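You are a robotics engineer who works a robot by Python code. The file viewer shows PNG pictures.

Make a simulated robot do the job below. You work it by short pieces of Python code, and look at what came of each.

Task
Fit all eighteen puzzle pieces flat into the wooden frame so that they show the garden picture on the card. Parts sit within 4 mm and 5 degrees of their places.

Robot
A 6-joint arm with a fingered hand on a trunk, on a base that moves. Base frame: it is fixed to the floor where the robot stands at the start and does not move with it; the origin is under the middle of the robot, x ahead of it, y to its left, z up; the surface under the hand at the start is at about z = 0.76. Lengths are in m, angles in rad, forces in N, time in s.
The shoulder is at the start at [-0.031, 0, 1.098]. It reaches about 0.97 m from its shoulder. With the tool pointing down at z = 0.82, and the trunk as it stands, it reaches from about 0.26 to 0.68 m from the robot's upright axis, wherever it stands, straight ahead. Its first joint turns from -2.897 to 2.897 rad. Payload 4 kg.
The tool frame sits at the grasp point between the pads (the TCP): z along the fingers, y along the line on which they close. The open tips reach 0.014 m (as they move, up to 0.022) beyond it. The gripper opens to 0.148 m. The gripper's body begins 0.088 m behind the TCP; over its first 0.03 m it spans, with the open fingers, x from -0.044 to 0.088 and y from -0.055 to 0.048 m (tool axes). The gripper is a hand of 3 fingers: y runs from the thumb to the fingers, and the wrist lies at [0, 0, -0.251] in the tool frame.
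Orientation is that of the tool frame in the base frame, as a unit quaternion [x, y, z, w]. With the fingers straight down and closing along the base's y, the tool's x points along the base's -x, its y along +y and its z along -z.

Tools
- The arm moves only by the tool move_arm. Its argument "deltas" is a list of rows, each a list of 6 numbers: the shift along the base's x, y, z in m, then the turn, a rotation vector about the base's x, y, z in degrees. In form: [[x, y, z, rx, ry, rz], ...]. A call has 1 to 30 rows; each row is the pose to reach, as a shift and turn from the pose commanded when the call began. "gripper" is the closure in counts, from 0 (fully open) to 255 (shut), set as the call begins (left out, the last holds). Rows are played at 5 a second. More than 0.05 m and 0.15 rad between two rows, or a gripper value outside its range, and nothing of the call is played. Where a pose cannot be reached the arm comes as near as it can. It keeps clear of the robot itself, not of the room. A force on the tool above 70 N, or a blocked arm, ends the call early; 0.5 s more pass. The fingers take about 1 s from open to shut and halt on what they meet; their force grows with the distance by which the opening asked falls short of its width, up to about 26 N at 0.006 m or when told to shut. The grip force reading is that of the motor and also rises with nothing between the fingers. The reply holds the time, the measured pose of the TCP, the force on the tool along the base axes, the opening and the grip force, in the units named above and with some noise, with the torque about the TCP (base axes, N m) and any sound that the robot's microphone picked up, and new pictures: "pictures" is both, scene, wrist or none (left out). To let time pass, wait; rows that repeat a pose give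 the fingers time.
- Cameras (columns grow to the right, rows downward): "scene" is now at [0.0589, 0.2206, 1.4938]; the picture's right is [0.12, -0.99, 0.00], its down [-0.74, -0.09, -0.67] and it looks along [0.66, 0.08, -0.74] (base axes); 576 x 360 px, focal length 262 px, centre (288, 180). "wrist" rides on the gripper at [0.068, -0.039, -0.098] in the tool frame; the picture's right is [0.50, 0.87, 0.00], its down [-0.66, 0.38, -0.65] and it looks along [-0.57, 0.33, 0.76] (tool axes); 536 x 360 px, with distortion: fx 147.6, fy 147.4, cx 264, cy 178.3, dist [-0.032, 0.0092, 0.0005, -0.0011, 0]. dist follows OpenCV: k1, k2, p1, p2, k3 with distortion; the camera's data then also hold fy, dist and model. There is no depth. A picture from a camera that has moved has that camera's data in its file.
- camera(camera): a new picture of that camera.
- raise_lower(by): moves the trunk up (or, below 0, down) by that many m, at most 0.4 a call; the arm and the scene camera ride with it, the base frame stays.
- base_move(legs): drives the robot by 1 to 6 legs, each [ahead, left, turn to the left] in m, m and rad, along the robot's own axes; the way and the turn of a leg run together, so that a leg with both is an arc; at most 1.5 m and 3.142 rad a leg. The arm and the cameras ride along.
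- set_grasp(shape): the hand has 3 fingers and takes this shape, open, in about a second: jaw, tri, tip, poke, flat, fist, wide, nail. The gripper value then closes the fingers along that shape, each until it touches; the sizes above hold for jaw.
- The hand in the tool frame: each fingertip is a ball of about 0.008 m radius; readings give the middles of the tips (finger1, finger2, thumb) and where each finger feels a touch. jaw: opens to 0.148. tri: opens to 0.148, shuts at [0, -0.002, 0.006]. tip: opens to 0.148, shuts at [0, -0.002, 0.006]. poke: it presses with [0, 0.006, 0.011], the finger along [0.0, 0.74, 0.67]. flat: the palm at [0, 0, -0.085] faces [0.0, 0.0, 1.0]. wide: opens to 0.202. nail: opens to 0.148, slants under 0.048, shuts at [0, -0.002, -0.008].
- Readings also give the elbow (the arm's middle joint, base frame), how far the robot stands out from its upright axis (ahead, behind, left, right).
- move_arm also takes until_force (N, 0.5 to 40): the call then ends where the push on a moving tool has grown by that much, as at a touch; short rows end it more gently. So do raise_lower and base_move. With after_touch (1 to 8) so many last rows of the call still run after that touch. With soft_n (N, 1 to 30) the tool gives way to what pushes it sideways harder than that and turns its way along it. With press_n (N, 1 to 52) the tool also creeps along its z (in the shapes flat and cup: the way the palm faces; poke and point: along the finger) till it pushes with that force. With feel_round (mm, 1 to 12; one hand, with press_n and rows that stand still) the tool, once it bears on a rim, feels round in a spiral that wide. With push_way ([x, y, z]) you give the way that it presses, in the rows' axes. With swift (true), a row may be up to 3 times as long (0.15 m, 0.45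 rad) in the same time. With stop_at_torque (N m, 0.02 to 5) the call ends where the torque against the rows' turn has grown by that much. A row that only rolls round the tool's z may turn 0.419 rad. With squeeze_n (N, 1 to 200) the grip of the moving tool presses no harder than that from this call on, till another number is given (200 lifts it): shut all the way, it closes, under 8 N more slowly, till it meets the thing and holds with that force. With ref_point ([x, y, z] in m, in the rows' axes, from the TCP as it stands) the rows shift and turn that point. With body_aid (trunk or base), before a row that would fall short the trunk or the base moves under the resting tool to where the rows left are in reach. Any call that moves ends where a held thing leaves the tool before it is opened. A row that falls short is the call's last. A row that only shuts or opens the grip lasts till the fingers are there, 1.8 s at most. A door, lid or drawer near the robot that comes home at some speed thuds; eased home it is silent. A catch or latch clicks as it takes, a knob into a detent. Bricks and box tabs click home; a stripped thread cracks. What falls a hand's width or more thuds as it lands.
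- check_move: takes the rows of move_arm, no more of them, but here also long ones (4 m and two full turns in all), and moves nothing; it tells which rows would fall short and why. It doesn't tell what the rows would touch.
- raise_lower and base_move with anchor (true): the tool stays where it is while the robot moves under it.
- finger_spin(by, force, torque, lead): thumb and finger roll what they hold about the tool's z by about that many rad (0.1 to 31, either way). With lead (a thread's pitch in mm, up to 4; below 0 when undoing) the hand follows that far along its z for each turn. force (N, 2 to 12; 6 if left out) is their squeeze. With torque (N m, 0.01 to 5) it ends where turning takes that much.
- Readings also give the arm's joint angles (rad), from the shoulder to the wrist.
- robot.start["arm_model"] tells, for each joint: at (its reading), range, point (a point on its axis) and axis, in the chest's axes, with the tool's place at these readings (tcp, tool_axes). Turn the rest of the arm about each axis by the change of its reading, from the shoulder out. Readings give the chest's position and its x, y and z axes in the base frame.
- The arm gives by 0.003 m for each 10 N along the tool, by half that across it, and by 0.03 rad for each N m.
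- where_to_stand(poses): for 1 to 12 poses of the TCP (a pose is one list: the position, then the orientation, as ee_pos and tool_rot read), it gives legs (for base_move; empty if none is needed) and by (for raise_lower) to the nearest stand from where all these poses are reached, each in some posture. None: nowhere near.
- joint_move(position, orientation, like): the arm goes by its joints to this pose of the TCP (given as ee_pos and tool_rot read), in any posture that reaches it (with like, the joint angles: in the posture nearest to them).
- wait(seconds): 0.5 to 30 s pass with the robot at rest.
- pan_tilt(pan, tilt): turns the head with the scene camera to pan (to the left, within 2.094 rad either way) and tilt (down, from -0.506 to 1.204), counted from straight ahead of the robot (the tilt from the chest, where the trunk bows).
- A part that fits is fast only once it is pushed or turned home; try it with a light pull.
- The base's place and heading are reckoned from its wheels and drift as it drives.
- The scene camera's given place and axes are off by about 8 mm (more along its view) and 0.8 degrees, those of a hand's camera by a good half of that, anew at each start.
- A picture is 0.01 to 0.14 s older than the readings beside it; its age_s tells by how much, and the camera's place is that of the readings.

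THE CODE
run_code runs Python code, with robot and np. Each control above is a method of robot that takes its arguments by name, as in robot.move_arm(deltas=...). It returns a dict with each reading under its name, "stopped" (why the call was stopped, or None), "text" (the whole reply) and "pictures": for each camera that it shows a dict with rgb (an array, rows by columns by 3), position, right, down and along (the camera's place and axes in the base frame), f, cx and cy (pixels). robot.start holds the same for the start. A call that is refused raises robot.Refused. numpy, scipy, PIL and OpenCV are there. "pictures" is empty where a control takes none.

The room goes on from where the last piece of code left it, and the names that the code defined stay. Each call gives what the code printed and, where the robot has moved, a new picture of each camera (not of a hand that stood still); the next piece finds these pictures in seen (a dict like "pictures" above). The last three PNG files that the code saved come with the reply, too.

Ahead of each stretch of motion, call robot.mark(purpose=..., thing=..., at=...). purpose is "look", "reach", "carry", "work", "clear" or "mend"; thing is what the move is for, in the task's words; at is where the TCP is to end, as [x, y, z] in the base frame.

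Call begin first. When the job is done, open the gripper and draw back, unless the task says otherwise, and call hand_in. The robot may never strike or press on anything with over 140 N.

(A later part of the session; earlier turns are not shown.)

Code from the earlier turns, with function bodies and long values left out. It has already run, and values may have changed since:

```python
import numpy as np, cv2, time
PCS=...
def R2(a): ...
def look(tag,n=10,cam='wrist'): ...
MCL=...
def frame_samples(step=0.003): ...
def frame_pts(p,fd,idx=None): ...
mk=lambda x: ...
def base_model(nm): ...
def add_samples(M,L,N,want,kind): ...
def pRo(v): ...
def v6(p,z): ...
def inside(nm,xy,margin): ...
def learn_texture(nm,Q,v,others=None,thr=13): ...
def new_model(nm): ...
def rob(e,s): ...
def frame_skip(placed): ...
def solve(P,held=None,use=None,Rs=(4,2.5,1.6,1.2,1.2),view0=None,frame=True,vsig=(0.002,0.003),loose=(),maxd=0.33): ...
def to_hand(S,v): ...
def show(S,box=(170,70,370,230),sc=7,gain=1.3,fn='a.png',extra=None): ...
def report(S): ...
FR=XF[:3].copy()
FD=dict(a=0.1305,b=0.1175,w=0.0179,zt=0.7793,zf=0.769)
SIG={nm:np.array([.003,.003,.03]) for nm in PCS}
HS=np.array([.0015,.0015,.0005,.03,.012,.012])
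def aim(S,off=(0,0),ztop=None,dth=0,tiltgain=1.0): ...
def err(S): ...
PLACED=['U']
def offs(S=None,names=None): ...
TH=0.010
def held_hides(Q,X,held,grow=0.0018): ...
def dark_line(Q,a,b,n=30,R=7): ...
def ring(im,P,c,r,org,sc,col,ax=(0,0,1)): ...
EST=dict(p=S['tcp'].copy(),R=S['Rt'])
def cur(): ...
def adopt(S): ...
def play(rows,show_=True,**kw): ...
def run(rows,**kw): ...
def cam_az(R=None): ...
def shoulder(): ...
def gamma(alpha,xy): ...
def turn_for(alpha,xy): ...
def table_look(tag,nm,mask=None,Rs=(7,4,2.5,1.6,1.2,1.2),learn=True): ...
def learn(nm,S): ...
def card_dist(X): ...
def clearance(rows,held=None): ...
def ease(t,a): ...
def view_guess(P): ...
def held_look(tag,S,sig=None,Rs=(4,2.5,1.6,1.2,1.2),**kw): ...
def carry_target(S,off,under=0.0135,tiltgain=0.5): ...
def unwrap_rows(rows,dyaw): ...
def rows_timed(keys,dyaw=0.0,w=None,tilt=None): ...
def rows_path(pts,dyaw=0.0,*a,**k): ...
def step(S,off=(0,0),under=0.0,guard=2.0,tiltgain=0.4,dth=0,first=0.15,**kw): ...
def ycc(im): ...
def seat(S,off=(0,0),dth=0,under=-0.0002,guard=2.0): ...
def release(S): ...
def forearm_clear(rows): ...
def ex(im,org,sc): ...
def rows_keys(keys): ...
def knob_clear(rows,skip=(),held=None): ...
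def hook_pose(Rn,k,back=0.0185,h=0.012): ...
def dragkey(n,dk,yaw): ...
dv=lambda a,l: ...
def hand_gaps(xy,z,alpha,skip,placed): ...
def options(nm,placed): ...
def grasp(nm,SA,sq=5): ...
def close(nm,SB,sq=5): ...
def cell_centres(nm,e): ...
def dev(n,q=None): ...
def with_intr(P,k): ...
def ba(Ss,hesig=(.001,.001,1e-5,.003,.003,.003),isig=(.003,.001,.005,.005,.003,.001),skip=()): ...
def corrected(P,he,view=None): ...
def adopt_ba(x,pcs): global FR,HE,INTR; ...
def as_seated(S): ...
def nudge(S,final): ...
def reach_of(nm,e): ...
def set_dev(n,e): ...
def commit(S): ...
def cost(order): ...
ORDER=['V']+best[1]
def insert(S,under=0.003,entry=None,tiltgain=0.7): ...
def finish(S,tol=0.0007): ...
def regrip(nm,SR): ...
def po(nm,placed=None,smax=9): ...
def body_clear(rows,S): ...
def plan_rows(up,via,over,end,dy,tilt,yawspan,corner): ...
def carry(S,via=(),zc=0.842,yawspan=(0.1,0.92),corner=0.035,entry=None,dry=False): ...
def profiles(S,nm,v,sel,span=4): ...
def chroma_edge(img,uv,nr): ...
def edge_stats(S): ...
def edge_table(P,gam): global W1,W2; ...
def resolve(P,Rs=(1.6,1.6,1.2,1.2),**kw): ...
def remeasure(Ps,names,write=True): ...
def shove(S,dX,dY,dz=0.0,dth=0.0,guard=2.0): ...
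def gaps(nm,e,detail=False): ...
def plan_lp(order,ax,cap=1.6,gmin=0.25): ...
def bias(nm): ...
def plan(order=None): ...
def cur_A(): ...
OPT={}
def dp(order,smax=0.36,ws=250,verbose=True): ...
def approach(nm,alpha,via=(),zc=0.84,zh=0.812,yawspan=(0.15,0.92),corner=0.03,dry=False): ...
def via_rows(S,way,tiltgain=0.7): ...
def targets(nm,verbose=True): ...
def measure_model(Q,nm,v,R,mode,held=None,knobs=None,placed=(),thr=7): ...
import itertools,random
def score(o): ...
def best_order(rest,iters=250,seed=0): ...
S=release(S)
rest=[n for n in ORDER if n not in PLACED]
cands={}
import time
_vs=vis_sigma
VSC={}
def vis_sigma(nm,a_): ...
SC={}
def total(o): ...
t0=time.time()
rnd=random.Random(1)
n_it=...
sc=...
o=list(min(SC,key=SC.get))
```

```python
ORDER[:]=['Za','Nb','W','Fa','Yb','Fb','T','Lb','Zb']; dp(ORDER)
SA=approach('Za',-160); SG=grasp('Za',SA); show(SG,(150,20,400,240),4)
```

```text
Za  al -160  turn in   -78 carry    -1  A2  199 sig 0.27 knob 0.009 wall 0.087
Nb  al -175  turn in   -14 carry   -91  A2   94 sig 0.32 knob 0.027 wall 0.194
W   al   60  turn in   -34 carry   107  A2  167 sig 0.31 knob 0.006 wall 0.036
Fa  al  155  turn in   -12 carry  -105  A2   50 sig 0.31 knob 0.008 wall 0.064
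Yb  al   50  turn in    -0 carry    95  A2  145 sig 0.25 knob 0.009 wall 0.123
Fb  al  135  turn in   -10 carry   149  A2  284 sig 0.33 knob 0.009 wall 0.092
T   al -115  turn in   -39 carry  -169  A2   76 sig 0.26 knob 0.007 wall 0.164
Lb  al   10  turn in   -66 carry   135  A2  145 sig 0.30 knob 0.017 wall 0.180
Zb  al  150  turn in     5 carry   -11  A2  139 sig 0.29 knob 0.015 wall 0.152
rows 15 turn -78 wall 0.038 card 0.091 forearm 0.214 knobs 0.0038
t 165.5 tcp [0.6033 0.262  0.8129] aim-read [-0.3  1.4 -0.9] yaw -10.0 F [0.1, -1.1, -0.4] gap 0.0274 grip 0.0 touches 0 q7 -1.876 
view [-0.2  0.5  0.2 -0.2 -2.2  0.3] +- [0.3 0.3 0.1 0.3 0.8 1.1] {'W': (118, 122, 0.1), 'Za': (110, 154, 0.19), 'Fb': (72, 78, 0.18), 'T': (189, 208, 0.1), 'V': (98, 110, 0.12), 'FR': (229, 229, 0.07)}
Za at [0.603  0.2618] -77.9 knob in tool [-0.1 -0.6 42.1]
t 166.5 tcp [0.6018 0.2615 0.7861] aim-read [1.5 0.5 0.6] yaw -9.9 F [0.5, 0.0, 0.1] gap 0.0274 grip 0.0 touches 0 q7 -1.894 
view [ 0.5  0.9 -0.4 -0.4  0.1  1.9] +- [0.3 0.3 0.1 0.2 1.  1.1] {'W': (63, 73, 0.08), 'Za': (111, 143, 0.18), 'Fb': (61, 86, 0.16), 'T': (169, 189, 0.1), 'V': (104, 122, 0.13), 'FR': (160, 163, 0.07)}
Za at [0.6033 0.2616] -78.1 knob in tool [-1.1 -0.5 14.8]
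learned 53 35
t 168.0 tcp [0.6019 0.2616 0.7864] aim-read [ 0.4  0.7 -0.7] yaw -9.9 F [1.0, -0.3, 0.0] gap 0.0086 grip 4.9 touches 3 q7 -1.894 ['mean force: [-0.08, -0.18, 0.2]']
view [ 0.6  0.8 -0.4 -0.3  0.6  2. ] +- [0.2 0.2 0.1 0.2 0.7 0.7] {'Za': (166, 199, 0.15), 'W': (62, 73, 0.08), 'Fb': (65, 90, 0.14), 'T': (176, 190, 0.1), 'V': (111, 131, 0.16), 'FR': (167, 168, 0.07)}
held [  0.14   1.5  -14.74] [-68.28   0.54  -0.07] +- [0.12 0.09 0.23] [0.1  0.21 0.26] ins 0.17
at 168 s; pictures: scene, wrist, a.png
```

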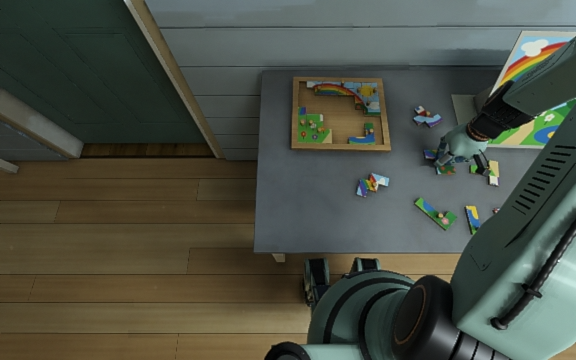

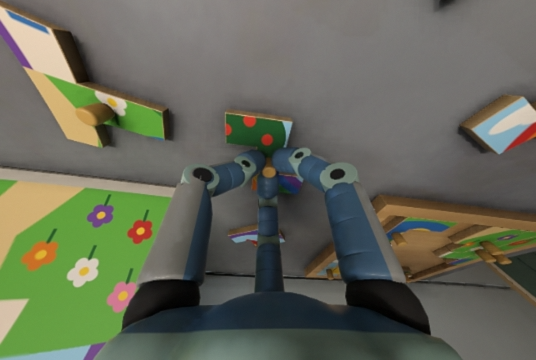

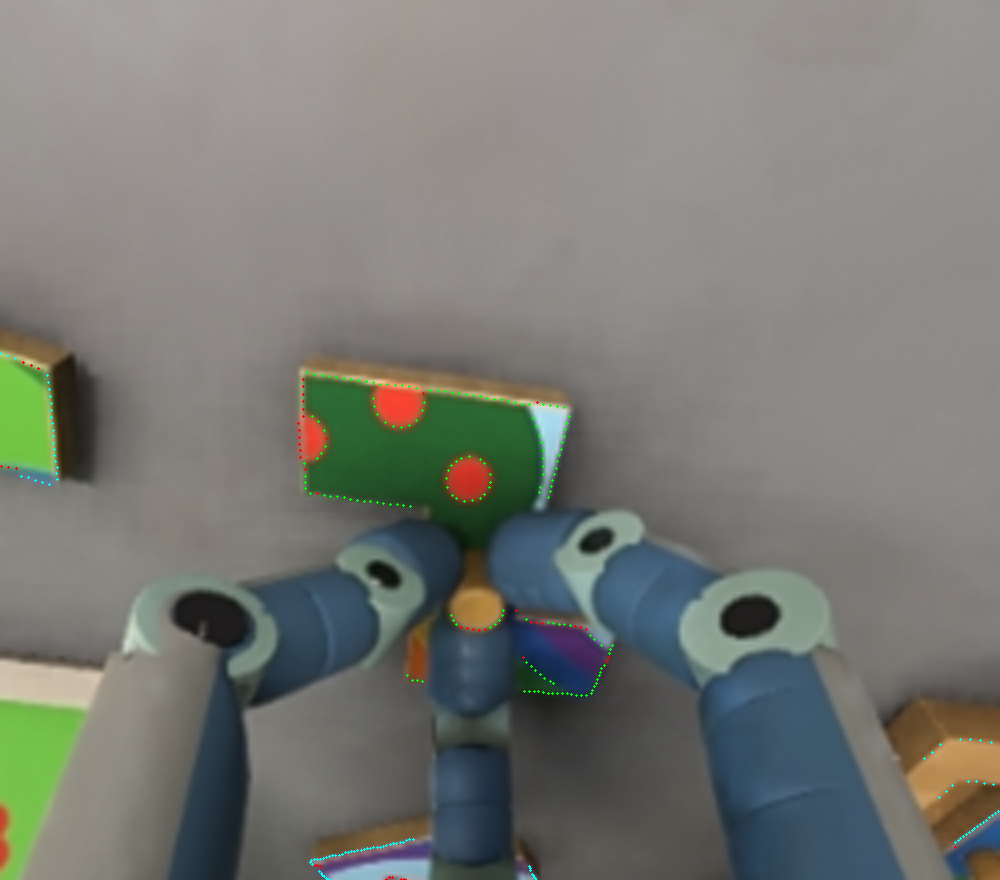

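```python
S=carry(SG); show(S,(150,20,400,240),4)
```

```text
Za entry [-0.4 -1.5  0. ] p 1.00 {'X': 1.73, 'Ya': 2.86, 'Pa': 1.99, 'Na': 3.09} final [ 1.  -0.1  0. ] {'X': 0.33, 'Ya': 1.46, 'Pa': 0.59, 'Na': 1.69}
rows 12 turn -2 wall 0.089 card 0.078 forearm 0.206 knobs 0.0157 body [47 47 59 65 44 40 41 41 42 32 11  3]
t 170.8 tcp [0.7459 0.5437 0.8068] aim-read [-1.6  0.9  0.3] yaw -11.4 F [0.6, -0.1, 0.2] gap 0.009 grip 5.4 touches 3 q7 -1.145 
view [ 0.2  1.3 -0.4 -1.6 -1.3 -0.3] +- [0.2 0.1 0.1 0.9 0.8 0.8] {'Za': (156, 210, 0.15), 'I': (61, 69, 0.13), 'Na': (57, 60, 0.11), 'Ya': (76, 76, 0.07), 'X': (8, 10, 0.1), 'Pa': (72, 75, 0.07), 'Fb': (43, 45, 0.15), 'La': (72, 80, 0.11), 'Pb': (51, 64, 0.16), 'V': (34, 56, 0.24), 'U': (19, 19, 0.11), 'FR': (170, 170, 0.07)}
held [  0.33   1.38 -14.45] [-68.06   0.67  -0.07] +- [0.14 0.09 0.27] [0.1  0.24 0.3 ] ins 0.01
Za off its place: X -0.34 Y 0.39 mm, turn 0.28 deg, underside 13.11 mm over the floor, tilt 0.28 0.09 deg
  U X 0.86 Y 0.04 turn 0.23 ((19, 19, 0.11), array([0.34, 0.27, 0.35]))
  X X 0.28 Y -0.61 turn 0.34 ((8, 10, 0.1), array([0.36, 0.37, 0.38]))
  Pb X -0.36 Y -0.75 turn -0.53 ((51, 64, 0.16), array([0.19, 0.19, 0.22]))
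  V X -0.52 Y -0.86 turn 0.28 ((34, 56, 0.24), array([0.19, 0.17, 0.3 ]))
  I X -1.27 Y -0.04 turn -0.07 ((61, 69, 0.13), array([0.19, 0.23, 0.24]))
  Ya X -0.05 Y 0.53 turn 0.35 ((76, 76, 0.07), array([0.21, 0.42, 0.28]))
  La X -0.41 Y -0.06 turn -0.27 ((72, 80, 0.11), array([0.19, 0.17, 0.16]))
  Pa X 0.24 Y -0.19 turn 0.23 ((72, 75, 0.07), array([0.18, 0.14, 0.17]))
  Na X 0.80 Y 0.83 turn -0.05 ((57, 60, 0.11), array([0.28, 0.45, 0.32]))
gaps now {'X': -0.1, 'Ya': 1.03, 'Pa': 0.32, 'Na': 1.26}
at 171 s; pictures: scene, wrist, a.png
```

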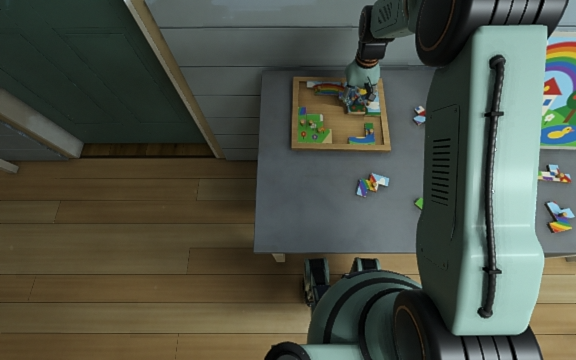

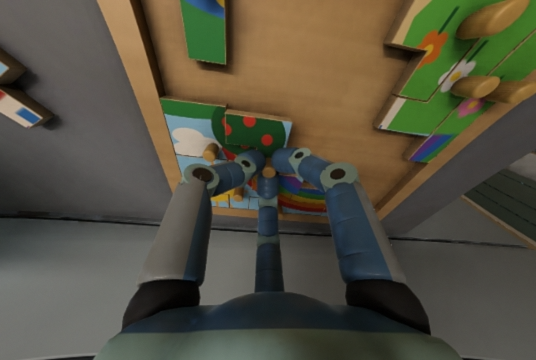

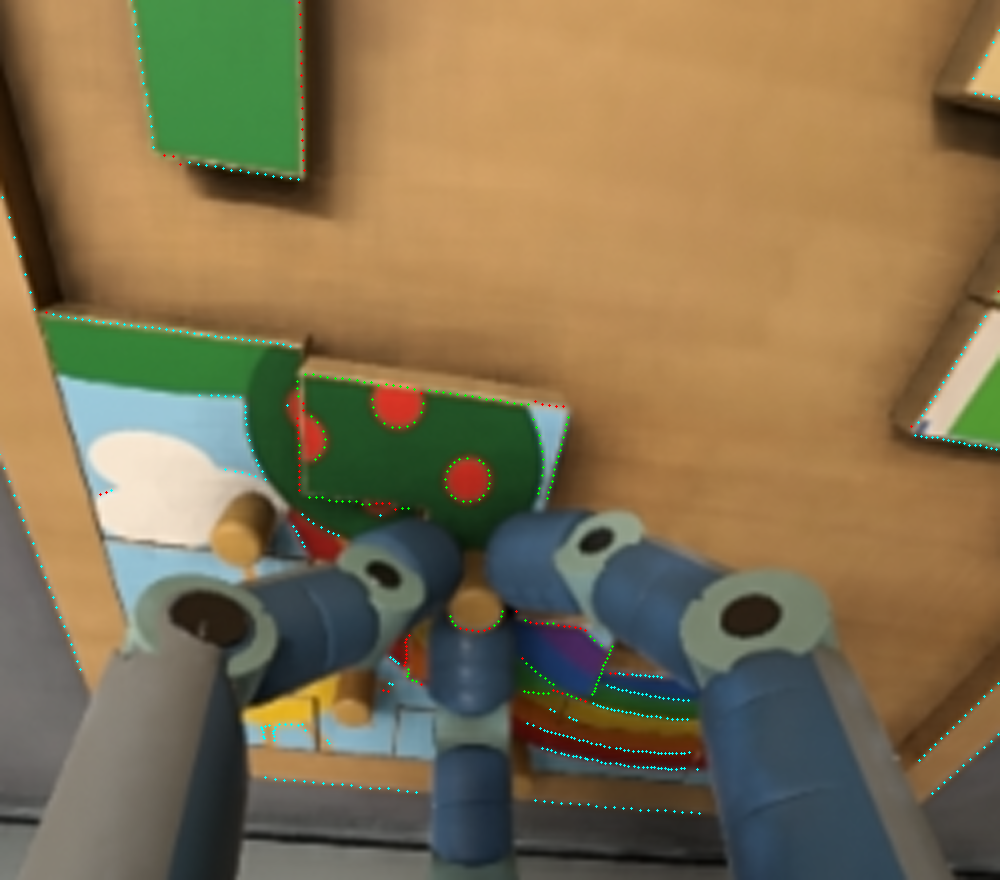

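```python
S=insert(S)
if S['under']<0.0055: S,ok=finish(S,tol=0.0009)
show(S,(170,20,370,240),4)
```

```text
Za entry [-0.5 -1.5  0. ] p 1.00 {'X': 1.73, 'Ya': 2.86, 'Pa': 1.85, 'Na': 3.09} final [ 1.  -0.1  0. ] {'X': 0.33, 'Ya': 1.46, 'Pa': 0.35, 'Na': 1.69}
cmd [ -1.91  -0.13 -10.11] [-0.19 -0.07 -0.28]
t 171.7 tcp [0.7436 0.5426 0.7972] aim-read [ 0.6  2.3 -0.9] yaw -11.9 F [0.0, -1.0, 0.6] gap 0.0091 grip 5.0 touches 3 q7 -1.136 
view [-0.5  2.  -0.9 -0.9 -0.7  0.1] +- [0.2 0.1 0.1 0.9 0.7 0.8] {'Za': (165, 209, 0.18), 'I': (62, 69, 0.19), 'Na': (66, 76, 0.14), 'Ya': (73, 77, 0.11), 'X': (14, 16, 0.09), 'Pa': (70, 73, 0.09), 'Fb': (32, 32, 0.12), 'La': (70, 79, 0.07), 'Pb': (50, 64, 0.15), 'V': (35, 58, 0.23), 'U': (13, 13, 0.07), 'FR': (169, 169, 0.06)}
held [  0.24   1.55 -14.41] [-67.46   0.67   0.06] +- [0.14 0.09 0.27] [0.1  0.25 0.36] ins -0.08
Za off its place: X -0.61 Y -2.63 mm, turn 0.41 deg, underside 2.98 mm over the floor, tilt 0.30 0.21 deg
gaps now {'X': 2.42, 'Ya': 4.08, 'Pa': 1.7, 'Na': 4.31}
Za entry [-0.6 -1.5  0. ] p 1.00 {'X': 1.73, 'Ya': 2.86, 'Pa': 1.83, 'Na': 3.09} final [ 0.9 -0.1  0. ] {'X': 0.33, 'Ya': 1.46, 'Pa': 0.33, 'Na': 1.69}
cmd [ 2.75 -1.03 -3.08] [ 0.    0.   -0.41]
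t 172.5 tcp [0.7453 0.5432 0.7942] aim-read [ 0.6  0.4 -1. ] yaw -12.5 F [0.2, -0.5, 0.4] gap 0.0092 grip 5.1 touches 3 q7 -1.129 
view [ 0.1  0.8 -0.5 -2.  -2.2  0.5] +- [0.2 0.1 0.1 0.9 0.7 0.8] {'Za': (155, 208, 0.15), 'I': (59, 68, 0.17), 'Na': (61, 70, 0.14), 'Ya': (74, 74, 0.08), 'X': (13, 15, 0.07), 'Pa': (70, 72, 0.06), 'Fb': (26, 30, 0.09), 'La': (70, 80, 0.08), 'Pb': (46, 57, 0.2), 'V': (32, 55, 0.24), 'U': (18, 19, 0.09), 'FR': (167, 168, 0.06)}
held [  0.13   1.49 -14.39] [-67.35   0.86   0.38] +- [0.14 0.09 0.26] [0.1  0.25 0.36] ins 0.08
Za off its place: X 0.47 Y -0.57 mm, turn -0.02 deg, underside 0.43 mm over the floor, tilt 0.54 0.46 deg
Za off its place: X 0.44 Y -0.28 mm, turn -0.06 deg, underside 0.01 mm over the floor, tilt 0.02 -0.00 deg
(127, 146, 0.13) {'X': 0.49, 'Ya': 1.6, 'Pa': 0.77, 'Na': 1.85}
miss 0.54
at 172 s; pictures: scene, wrist, a.png
```

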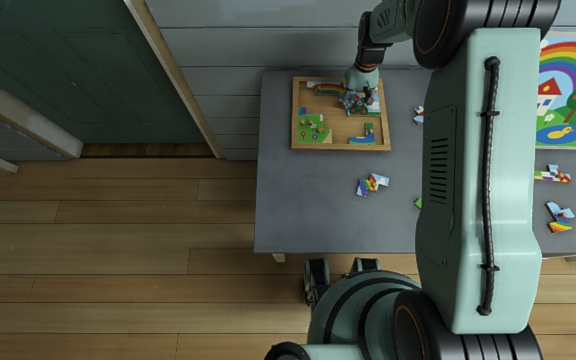

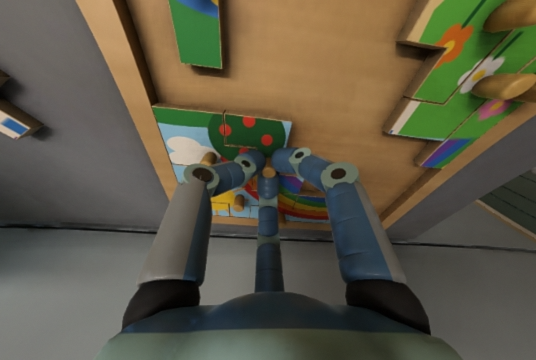

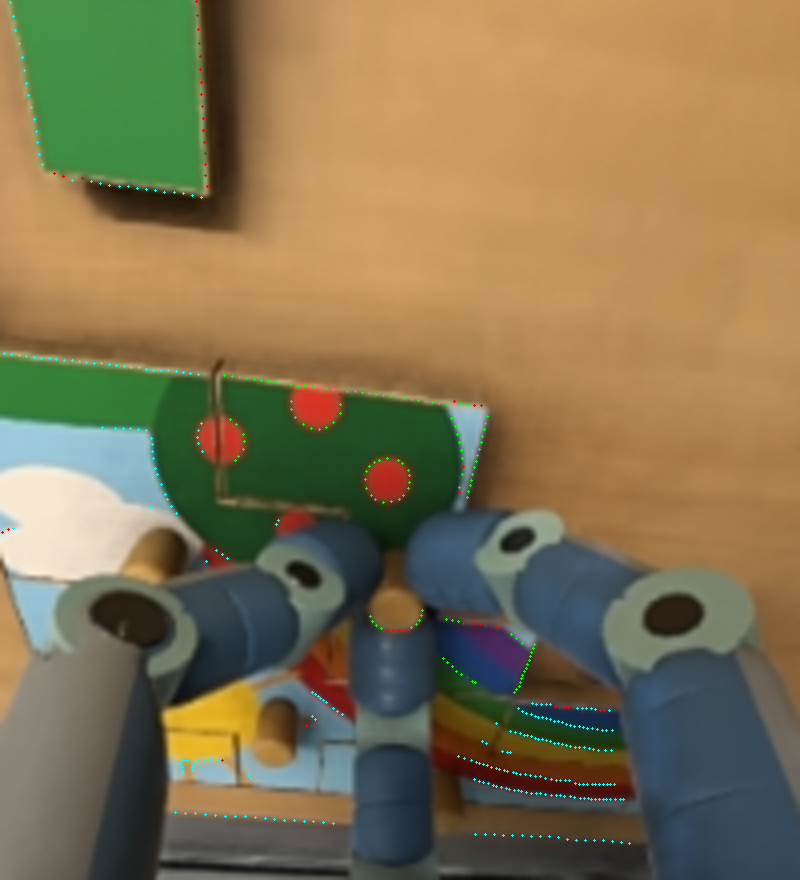

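```python
def held_look(tag,S,sig=None,Rs=(4,2.5,1.6,1.2,1.2),**kw):
    pre=EST['p'].copy(); P=look(tag); P['mask']=MCL; P['epoch']={n:int(n in PLACED) for n in PCS}
    S2=solve(P,held=(S['hname'],S['held'],HS if sig is None else sig),view0=view_guess(P)*0.7,Rs=Rs,**kw); S2['raw']=P; P['S']=S2; report(S2); S2['err']=err(S2); adopt(S2)
    S2['slip']=(S2['tcp']-pre)[:2]@R2(FR[2]); print('arm error',(S2['slip']*1e3).round(2),'%.2f'%((S2['tcp']-pre)[2]*1e3)); return S2
def insert(S,under=0.003,entry=None,tiltgain=0.7,back=0.4):
    nm=S['hname']
    if entry is None: entry,final=targets(nm)
    r=step(S,entry[:2]+back*S.get('slip',np.zeros(2)),under,dth=entry[2],tiltgain=tiltgain); S=held_look(nm+'2',S); commit(S); print('gaps now',gaps(nm,S['err'],True)); S['under']=S['hw'][2]-TH-FD['zf']; return S
S=release(S); print({n:(dev(n)*[1e3,1e3,57.3]).round(2).tolist() for n in PLACED}); print(cur_A()); plan(); po('Nb',smax=0.42)
```

```text
t 173.5 tcp [0.7452 0.5432 0.7943] aim-read [ 0.2  0.7 -0.7] yaw -12.4 F [-0.4, -0.7, 0.0] gap 0.0265 grip 0.1 touches 0 q7 -1.131 ['mean force: [-0.07, -0.15, 0.2]']
view [ 0.1  0.9 -0.5 -2.2 -2.   0.3] +- [0.2 0.1 0.1 0.8 0.8 0.9] {'I': (57, 68, 0.19), 'Na': (76, 91, 0.18), 'Ya': (78, 78, 0.07), 'X': (12, 17, 0.12), 'Za': (136, 148, 0.11), 'Pa': (65, 67, 0.07), 'Fb': (26, 30, 0.09), 'La': (70, 79, 0.1), 'Pb': (43, 57, 0.13), 'V': (28, 54, 0.35), 'U': (27, 28, 0.06), 'FR': (151, 153, 0.06)}
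  U X 0.78 Y -0.12 turn 0.29 ((27, 28, 0.06), array([0.28, 0.26, 0.35]))
  X X 0.17 Y -0.67 turn 0.36 ((12, 17, 0.12), array([0.32, 0.36, 0.37]))
  Pb X -0.52 Y -0.91 turn -0.33 ((43, 57, 0.13), array([0.19, 0.2 , 0.21]))
  V X -0.61 Y -0.86 turn 0.25 ((28, 54, 0.35), array([0.2 , 0.18, 0.3 ]))
  I X -1.43 Y -0.09 turn -0.12 ((57, 68, 0.19), array([0.2 , 0.25, 0.27]))
  Ya X -0.18 Y 0.45 turn 0.27 ((78, 78, 0.07), array([0.21, 0.42, 0.27]))
  La X -0.63 Y -0.14 turn -0.27 ((70, 79, 0.1), array([0.19, 0.18, 0.15]))
  Pa X 0.14 Y -0.14 turn 0.18 ((65, 67, 0.07), array([0.18, 0.15, 0.18]))
  Na X 0.62 Y 0.87 turn -0.04 ((76, 91, 0.18), array([0.27, 0.43, 0.3 ]))
  Za X 0.32 Y -0.45 turn -0.34 ((136, 148, 0.11), array([0.17, 0.15, 0.11]))
{'U': [0.98, 0.0, 0.19], 'X': [0.5, -0.55, 0.33], 'Pb': [-0.36, -0.73, -0.41], 'V': [-0.15, -0.93, 0.29], 'I': [-0.8, 0.08, -0.1], 'Ya': [-0.1, 0.45, 0.4], 'La': [-0.5, -0.12, -0.23], 'Pa': [0.16, -0.13, 0.18], 'Na': [0.83, 0.81, -0.19], 'Za': [0.36, -0.39, -0.25]}
197.582090088194
cost -73.94
Nb  final  0.60 -0.75 room 1.10 1.60
W   final  0.06  0.75 room 1.42 1.60
Fa  final -0.00  1.08 room 1.03 1.33
Yb  final -0.36 -0.87 room 1.60 1.60
Fb  final -0.69  0.36 room 1.15 1.24
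T   final -0.69 -0.75 room 1.48 1.55
Lb  final -0.00 -0.00 room 1.08 0.93
Zb  final -0.00 -0.00 room 1.27 1.18
{'al': -180.0, 'A1': 180.0, 'A2': 88.894, 'sig': 0.335, 'knob': 0.028, 'wall': 0.192}
{'al': -175.0, 'A1': 185.0, 'A2': 93.894, 'sig': 0.318, 'knob': 0.027, 'wall': 0.194}
{'al': -165.0, 'A1': 195.0, 'A2': 103.894, 'sig': 0.293, 'knob': 0.026, 'wall': 0.198}
{'al': -160.0, 'A1': 200.0, 'A2': 108.894, 'sig': 0.293, 'knob': 0.027, 'wall': 0.201}
{'al': -155.0, 'A1': 205.0, 'A2': 113.894, 'sig': 0.299, 'knob': 0.028, 'wall': 0.203}
{'al': -150.0, 'A1': 210.0, 'A2': 118.894, 'sig': 0.308, 'knob': 0.03, 'wall': 0.203}
{'al': -145.0, 'A1': 215.0, 'A2': 123.894, 'sig': 0.317, 'knob': 0.032, 'wall': 0.203}
{'al': -140.0, 'A1': 220.0, 'A2': 128.894, 'sig': 0.3, 'knob': 0.034, 'wall': 0.203}
{'al': -135.0, 'A1': 225.0, 'A2': 133.894, 'sig': 0.308, 'knob': 0.033, 'wall': 0.203}
{'al': -130.0, 'A1': 230.0, 'A2': 138.894, 'sig': 0.313, 'knob': 0.031, 'wall': 0.203}
{'al': -125.0, 'A1': 235.0, 'A2': 143.894, 'sig': 0.316, 'knob': 0.029, 'wall': 0.203}
{'al': -85.0, 'A1': -85.0, 'A2': 183.894, 'sig': 0.34, 'knob': 0.032, 'wall': 0.19}
{'al': -80.0, 'A1': -80.0, 'A2': 188.894, 'sig': 0.297, 'knob': 0.034, 'wall': 0.19}
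{'al': -75.0, 'A1': -75.0, 'A2': 193.894, 'sig': 0.272, 'knob': 0.033, 'wall': 0.19}
{'al': -70.0, 'A1': -70.0, 'A2': 198.894, 'sig': 0.265, 'knob': 0.031, 'wall': 0.19}
{'al': -65.0, 'A1': -65.0, 'A2': 203.894, 'sig': 0.263, 'knob': 0.029, 'wall': 0.191}
{'al': -60.0, 'A1': -60.0, 'A2': 208.894, 'sig': 0.26, 'knob': 0.028, 'wall': 0.192}
{'al': -55.0, 'A1': -55.0, 'A2': 213.894, 'sig': 0.257, 'knob': 0.027, 'wall': 0.194}
{'al': -50.0, 'A1': -50.0, 'A2': 218.894, 'sig': 0.252, 'knob': 0.026, 'wall': 0.196}
{'al': -45.0, 'A1': -45.0, 'A2': 223.894, 'sig': 0.248, 'knob': 0.026, 'wall': 0.198}
{'al': -40.0, 'A1': -40.0, 'A2': 228.894, 'sig': 0.244, 'knob': 0.027, 'wall': 0.201}
{'al': -35.0, 'A1': -35.0, 'A2': 233.894, 'sig': 0.238, 'knob': 0.028, 'wall': 0.203}
{'al': -30.0, 'A1': -30.0, 'A2': 238.894, 'sig': 0.248, 'knob': 0.03, 'wall': 0.203}
{'al': -25.0, 'A1': -25.0, 'A2': 243.894, 'sig': 0.267, 'knob': 0.032, 'wall': 0.203}
{'al': -20.0, 'A1': -20.0, 'A2': 248.894, 'sig': 0.258, 'knob': 0.034, 'wall': 0.203}
{'al': -15.0, 'A1': -15.0, 'A2': 253.894, 'sig': 0.25, 'knob': 0.033, 'wall': 0.203}
{'al': -10.0, 'A1': -10.0, 'A2': 258.894, 'sig': 0.245, 'knob': 0.031, 'wall': 0.203}
{'al': -5.0, 'A1': -5.0, 'A2': 263.894, 'sig': 0.244, 'knob': 0.029, 'wall': 0.203}
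{'al': 0.0, 'A1': 0.0, 'A2': 268.894, 'sig': 0.246, 'knob': 0.028, 'wall': 0.203}
{'al': 5.0, 'A1': 5.0, 'A2': 273.894, 'sig': 0.233, 'knob': 0.027, 'wall': 0.202}
{'al': 10.0, 'A1': 10.0, 'A2': 278.894, 'sig': 0.224, 'knob': 0.026, 'wall': 0.199}
{'al': 15.0, 'A1': 15.0, 'A2': 283.894, 'sig': 0.273, 'knob': 0.026, 'wall': 0.196}
{'al': 20.0, 'A1': 20.0, 'A2': 288.894, 'sig': 0.281, 'knob': 0.027, 'wall': 0.194}
{'al': 25.0, 'A1': 25.0, 'A2': 293.894, 'sig': 0.286, 'knob': 0.028, 'wall': 0.193}
{'al': 140.0, 'A1': 140.0, 'A2': 48.894, 'sig': 0.407, 'knob': 0.027, 'wall': 0.17}
{'al': 145.0, 'A1': 145.0, 'A2': 53.894, 'sig': 0.39, 'knob': 0.028, 'wall': 0.175}
{'al': 150.0, 'A1': 150.0, 'A2': 58.894, 'sig': 0.381, 'knob': 0.03, 'wall': 0.18}
{'al': 155.0, 'A1': 155.0, 'A2': 63.894, 'sig': 0.375, 'knob': 0.032, 'wall': 0.186}
{'al': 160.0, 'A1': 160.0, 'A2': 68.894, 'sig': 0.366, 'knob': 0.034, 'wall': 0.19}
{'al': 165.0, 'A1': 165.0, 'A2': 73.894, 'sig': 0.358, 'knob': 0.033, 'wall': 0.19}
{'al': 170.0, 'A1': 170.0, 'A2': 78.894, 'sig': 0.355, 'knob': 0.031, 'wall': 0.19}
{'al': 175.0, 'A1': 175.0, 'A2': 83.894, 'sig': 0.341, 'knob': 0.029, 'wall': 0.191}
at 174 s; pictures: scene, wrist
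```

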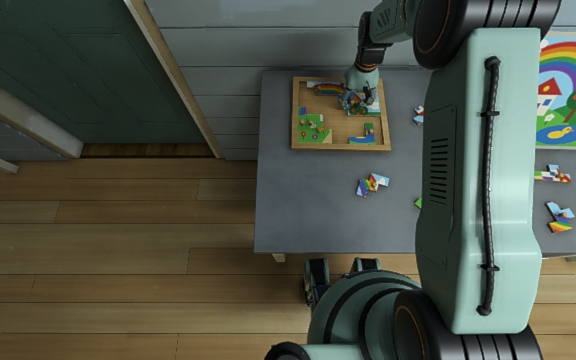

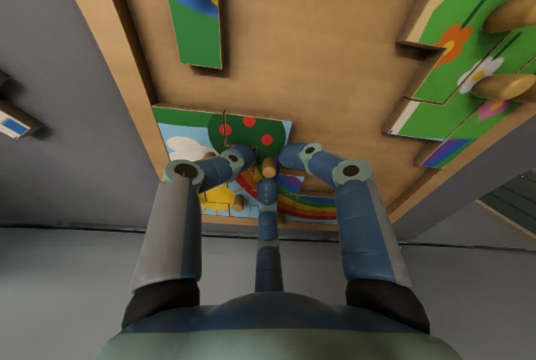

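```python
for n,d_ in dict(Za=[.72,-.35,-.2],Pa=[.56,.05,.1],La=[-.2,-.15,-.2],Pb=[-.05,-.35,-.5],I=[-.9,.05,-.05]).items(): set_dev(n,d_)
SA=approach('Nb',-165); SG=grasp('Nb',SA); show(SG,(150,20,400,240),4)
```

```text
rows 17 turn -3 wall 0.088 card 0.165 forearm 0.277 knobs 0.0044
t 177.2 tcp [0.42   0.1671 0.8125] aim-read [ 0.7  1.4 -0.5] yaw -14.9 F [-0.1, 0.6, -0.1] gap 0.0262 grip 0.1 touches 0 q7 -2.569 
view [ 0.5  1.4 -1.1  1.6  0.5  2.9] +- [0.6 0.6 0.2 0.5 1.1 1.3] {'Fa': (155, 184, 0.17), 'T': (121, 137, 0.1), 'Zb': (100, 116, 0.1), 'Lb': (22, 33, 0.25), 'Nb': (116, 126, 0.1), 'FR': (129, 130, 0.04)}
Nb at [0.419  0.1676] 11.5 knob in tool [ 1.3 -1.4 40.4]
t 178.2 tcp [0.42   0.1657 0.7876] aim-read [-0.7  1.9 -0.9] yaw -14.8 F [-0.5, -0.2, -1.1] gap 0.0262 grip 0.1 touches 0 q7 -2.704 
view [ 0.4  1.9 -1.2  0.3  0.9  3. ] +- [0.5 0.5 0.2 0.6 1.3 1.4] {'Fa': (81, 118, 0.28), 'T': (113, 129, 0.12), 'Zb': (84, 94, 0.11), 'Lb': (34, 35, 0.12), 'Nb': (95, 106, 0.12), 'FR': (117, 121, 0.07)}
Nb at [0.4186 0.1675] 11.5 knob in tool [ 1.7 -0.5 15.5]
learned 5 20
t 179.4 tcp [0.4199 0.1657 0.7878] aim-read [ 0.4  1.8 -1.4] yaw -14.9 F [1.0, 0.6, -0.3] gap 0.0077 grip 5.1 touches 3 q7 -2.705 ['mean force: [-0.08, -0.1, 0.12]']
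view [ 0.6  1.7 -1.1  0.3  1.   3.6] +- [0.3 0.3 0.2 0.4 0.7 0.7] {'Nb': (111, 117, 0.11), 'Fa': (117, 146, 0.16), 'T': (106, 117, 0.11), 'Zb': (115, 129, 0.11), 'Lb': (39, 42, 0.1), 'FR': (121, 123, 0.08)}
held [  0.9   -0.43 -15.58] [24.9  -0.06  0.09] +- [0.15 0.12 0.24] [0.12 0.31 0.26] ins 0.08
at 179 s; pictures: scene, wrist, a.png
```

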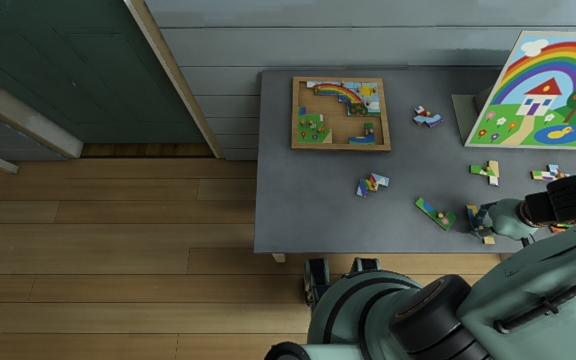

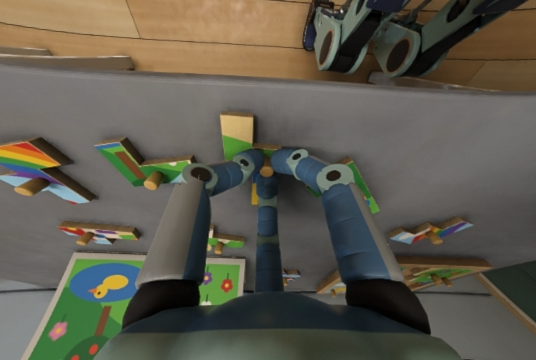

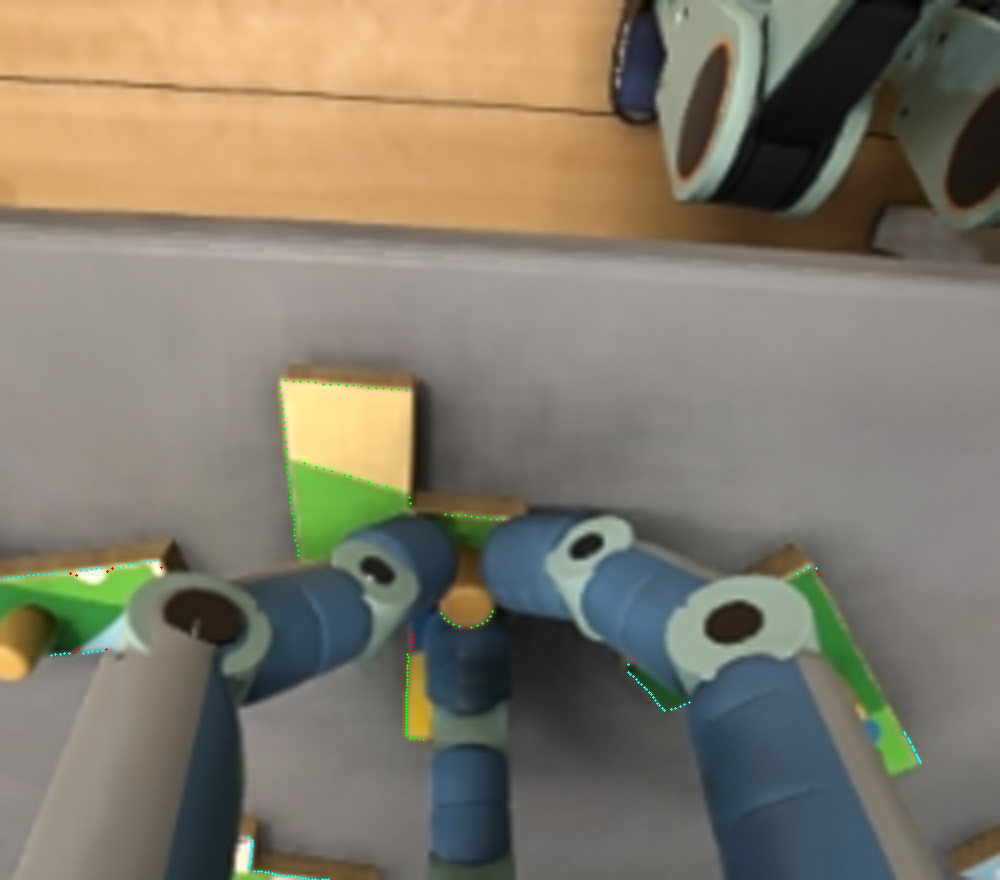

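```python
S=carry(SG); show(S,(150,20,400,240),4)
```

```text
Nb entry [-0.2  0.6  0.3] p 0.84 {'wall': 1.4, 'Pb': 0.8, 'V': 0.91} final [ 0.5 -0.7  0. ] {'wall': 0.3, 'Pb': 1.44, 'V': 0.28}
rows 16 turn -90 wall 0.198 card 0.157 forearm 0.324 knobs 0.0080 body [29 29 37 44 46 46 47 47 48 41 41 41 40 25  9  4]
t 183.1 tcp [0.6387 0.5537 0.8078] aim-read [1.8 0.3 0.1] yaw -105.0 F [0.2, 0.1, -0.2] gap 0.0083 grip 5.1 touches 3 q7 0.569 
view [ 0.2  1.3  0.2  0.6 -0.   1.8] +- [0.1 0.2 0.1 0.7 0.6 0.7] {'Nb': (97, 104, 0.12), 'W': (144, 147, 0.09), 'Na': (136, 153, 0.07), 'Ya': (80, 81, 0.07), 'X': (38, 47, 0.1), 'Za': (81, 88, 0.12), 'Pa': (28, 54, 0.39), 'La': (69, 83, 0.14), 'Pb': (82, 89, 0.11), 'V': (66, 73, 0.11), 'U': (23, 24, 0.05), 'FR': (167, 167, 0.08)}
held [  1.55  -0.27 -16.18] [24.13 -0.    0.4 ] +- [0.2  0.16 0.32] [0.15 0.37 0.29] ins 0.07
Nb off its place: X -0.78 Y -1.00 mm, turn -0.99 deg, underside 12.99 mm over the floor, tilt 0.32 -0.05 deg
arm error [-1.22 -1.44] 0.10
  U X 0.99 Y -0.08 turn 0.18 ((23, 24, 0.05), array([0.32, 0.3 , 0.37]))
  X X 0.56 Y -0.46 turn 0.33 ((38, 47, 0.1), array([0.3 , 0.41, 0.37]))
  Pb X -0.05 Y -0.29 turn -0.73 ((82, 89, 0.11), array([0.11, 0.19, 0.12]))
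  V X -0.37 Y -0.82 turn 0.30 ((66, 73, 0.11), array([0.17, 0.2 , 0.24]))
  Ya X 0.06 Y 0.52 turn 0.43 ((80, 81, 0.07), array([0.18, 0.38, 0.24]))
  La X -0.29 Y -0.28 turn -0.08 ((69, 83, 0.14), array([0.13, 0.19, 0.1 ]))
  Pa X 0.66 Y -0.48 turn -0.26 ((28, 54, 0.39), array([0.24, 0.31, 0.35]))
  Na X 1.00 Y 0.79 turn -0.15 ((136, 153, 0.07), array([0.16, 0.18, 0.15]))
  Za X 0.66 Y -0.25 turn -0.17 ((81, 88, 0.12), array([0.15, 0.21, 0.22]))
gaps now {'wall': -0.23, 'Pb': 0.04, 'V': -0.13}
at 183 s; pictures: scene, wrist, a.png
```

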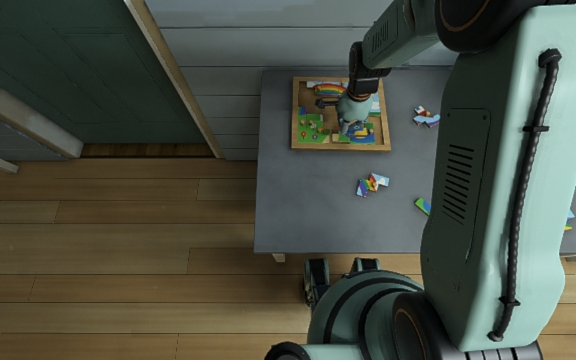

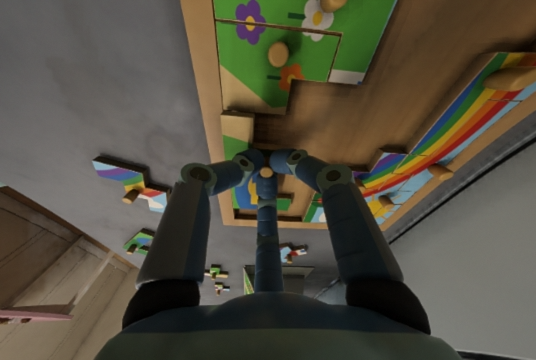

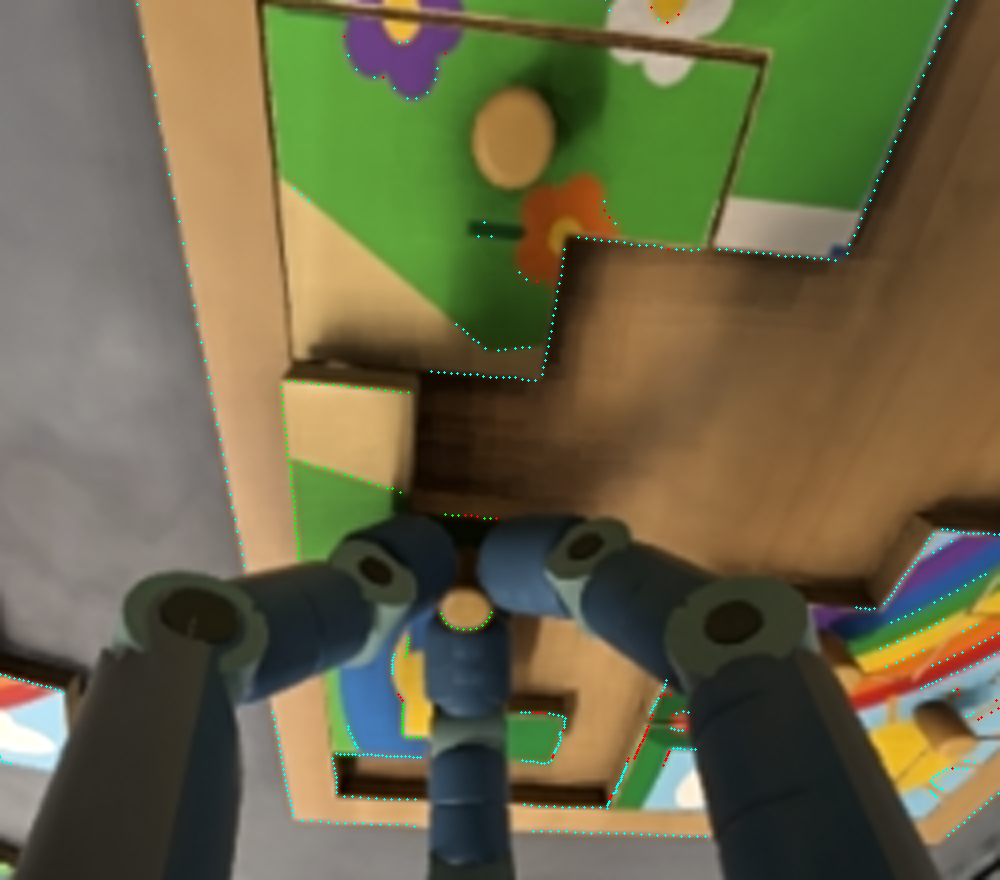

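```python
def insert_slow(S,entry=None,back=0.3,levels=(11.6,10.3,9.1,7.5,3.0),tiltgain=0.7):
    nm=S['hname']
    if entry is None: entry,final=targets(nm)
    e=(entry[:2]+back*S.get('slip',np.zeros(2)))*1e3; top=(S['hw'][2]-TH-FD['zf'])*1e3
    rows=via_rows(S,[(e[0],e[1],min(z,top) if j==0 else z,np.degrees(entry[2])) for j,z in enumerate(levels)],tiltgain); print('cmd',(np.array(rows[-1][:3])*1e3).round(2),np.round(rows[-1][3:],2))
    r=play(rows,until_force=2.0); S=held_look(nm+'2',S); commit(S); print('gaps now',gaps(nm,S['err'],True)); S['under']=S['hw'][2]-TH-FD['zf']; return S
set_dev('V',[-.27,-.9,.29]); entry,final=targets('Nb'); entry[1]=0.0012
S=insert_slow(S,entry)
show(S,(170,20,370,240),4)
```

```text
Nb entry [-0.2  0.5  0.2] p 0.80 {'wall': 1.36, 'Pb': 0.75, 'V': 0.78} final [ 0.3 -0.7  0. ] {'wall': 0.3, 'Pb': 1.21, 'V': 0.36}
cmd [  1.76   0.18 -10.  ] [-0.22  0.03  1.19]
t 184.6 tcp [0.6422 0.5534 0.7991] aim-read [-1.5  1.8 -1.1] yaw -103.9 F [-0.1, -1.1, -0.4] gap 0.0083 grip 4.9 touches 3 q7 0.548 
view [-0.5  1.5 -0.3  0.2  0.3  1. ] +- [0.1 0.2 0.1 0.7 0.6 0.7] {'Nb': (110, 114, 0.07), 'W': (153, 158, 0.1), 'Na': (133, 147, 0.07), 'Ya': (80, 81, 0.07), 'X': (34, 48, 0.12), 'Za': (96, 103, 0.1), 'Pa': (44, 58, 0.14), 'La': (60, 74, 0.11), 'Pb': (81, 87, 0.14), 'V': (69, 72, 0.1), 'U': (11, 11, 0.16), 'FR': (156, 156, 0.08)}
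held [  1.68  -0.45 -16.34] [24.11 -0.27  0.27] +- [0.19 0.16 0.3 ] [0.13 0.38 0.3 ] ins -0.02
Nb off its place: X -0.12 Y 1.52 mm, turn 0.02 deg, underside 3.68 mm over the floor, tilt 0.26 0.22 deg
arm error [0.47 0.95] 0.84
gaps now {'wall': 2.5, 'Pb': 0.79, 'V': 0.66}
at 185 s; pictures: scene, wrist, a.png
```

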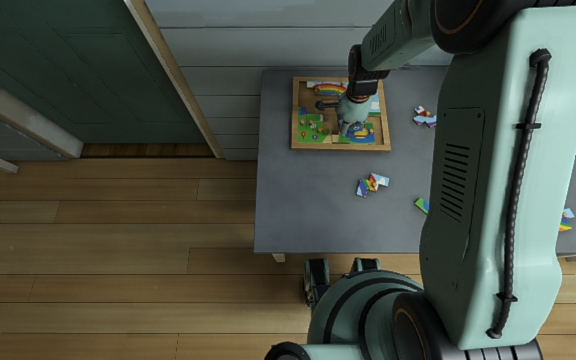

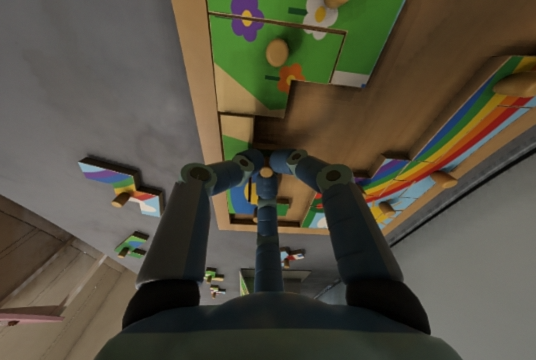

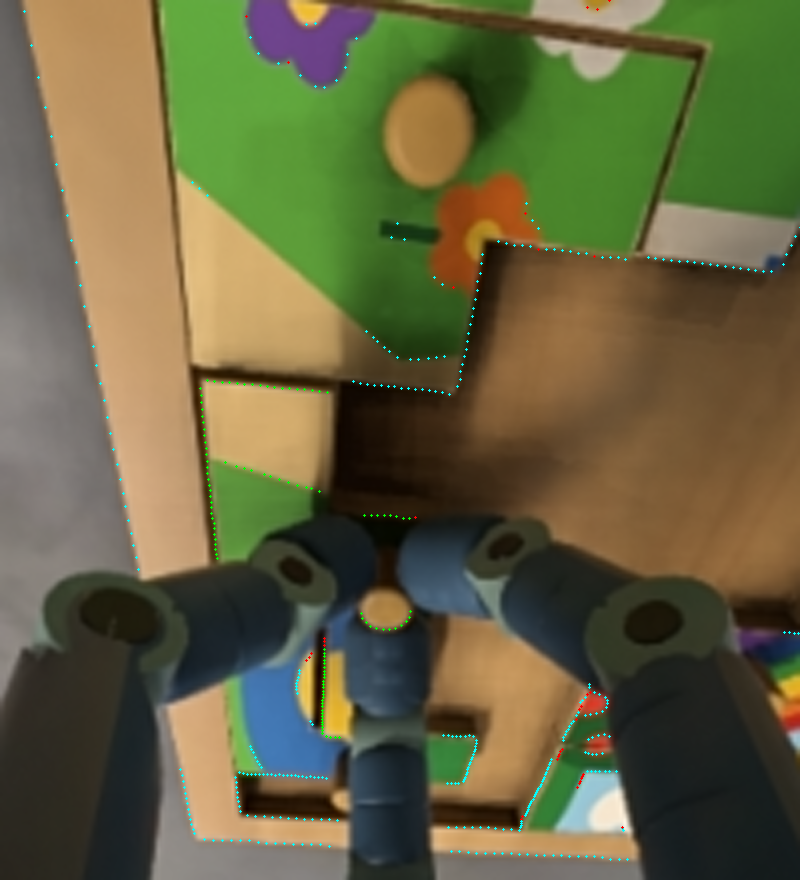

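```python
S,ok=finish(S,tol=0.0009); show(S,(170,20,370,240),4)
```

```text
Nb entry [-0.2  0.4  0.2] p 0.79 {'wall': 1.26, 'Pb': 0.74, 'V': 0.78} final [ 0.3 -0.7  0. ] {'wall': 0.3, 'Pb': 1.2, 'V': 0.36}
cmd [-2.11 -0.81 -3.78] [ 0.    0.   -0.02]
t 185.3 tcp [0.64   0.5545 0.7956] aim-read [-0.4 -0.5 -0.6] yaw -104.0 F [-1.0, 0.5, -0.8] gap 0.0083 grip 4.8 touches 3 q7 0.55 
view [ 0.2  0.1 -0.9 -0.2  0.   1.6] +- [0.1 0.2 0.1 0.7 0.5 0.7] {'Nb': (110, 113, 0.06), 'W': (155, 157, 0.09), 'Na': (125, 138, 0.06), 'Ya': (80, 81, 0.07), 'X': (37, 45, 0.12), 'Za': (92, 102, 0.12), 'Pa': (42, 57, 0.17), 'La': (60, 73, 0.08), 'Pb': (82, 89, 0.14), 'V': (77, 77, 0.09), 'U': (12, 12, 0.05), 'FR': (155, 155, 0.06)}
held [  1.67  -0.38 -16.35] [24.23 -0.35  0.29] +- [0.19 0.16 0.3 ] [0.12 0.37 0.3 ] ins 0.09
Nb off its place: X -0.11 Y 0.04 mm, turn 0.13 deg, underside -0.46 mm over the floor, tilt 0.32 0.31 deg
arm error [-0.42  0.68] -0.35
Nb off its place: X -0.37 Y 0.10 mm, turn 0.20 deg, underside -0.01 mm over the floor, tilt 0.00 0.00 deg
(31, 32, 0.06) {'wall': 0.96, 'Pb': 0.57, 'V': 0.95}
miss 1.25
nudge [-0.66 -0.81  0.  ] [ 0.   0.  -0.2]
t 185.8 tcp [0.6378 0.5532 0.7958] aim-read [ 1.7  0.6 -1.1] yaw -104.0 F [0.7, -0.4, -0.1] gap 0.0083 grip 5.3 touches 3 q7 0.548 
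Nb off its place: X 0.72 Y -0.78 mm, turn 0.11 deg, underside -0.00 mm over the floor, tilt -0.00 -0.00 deg
(31, 33, 0.07) {'wall': 0.14, 'Pb': 1.68, 'V': -0.04}
miss 0.52
at 186 s; pictures: scene, wrist, a.png
```

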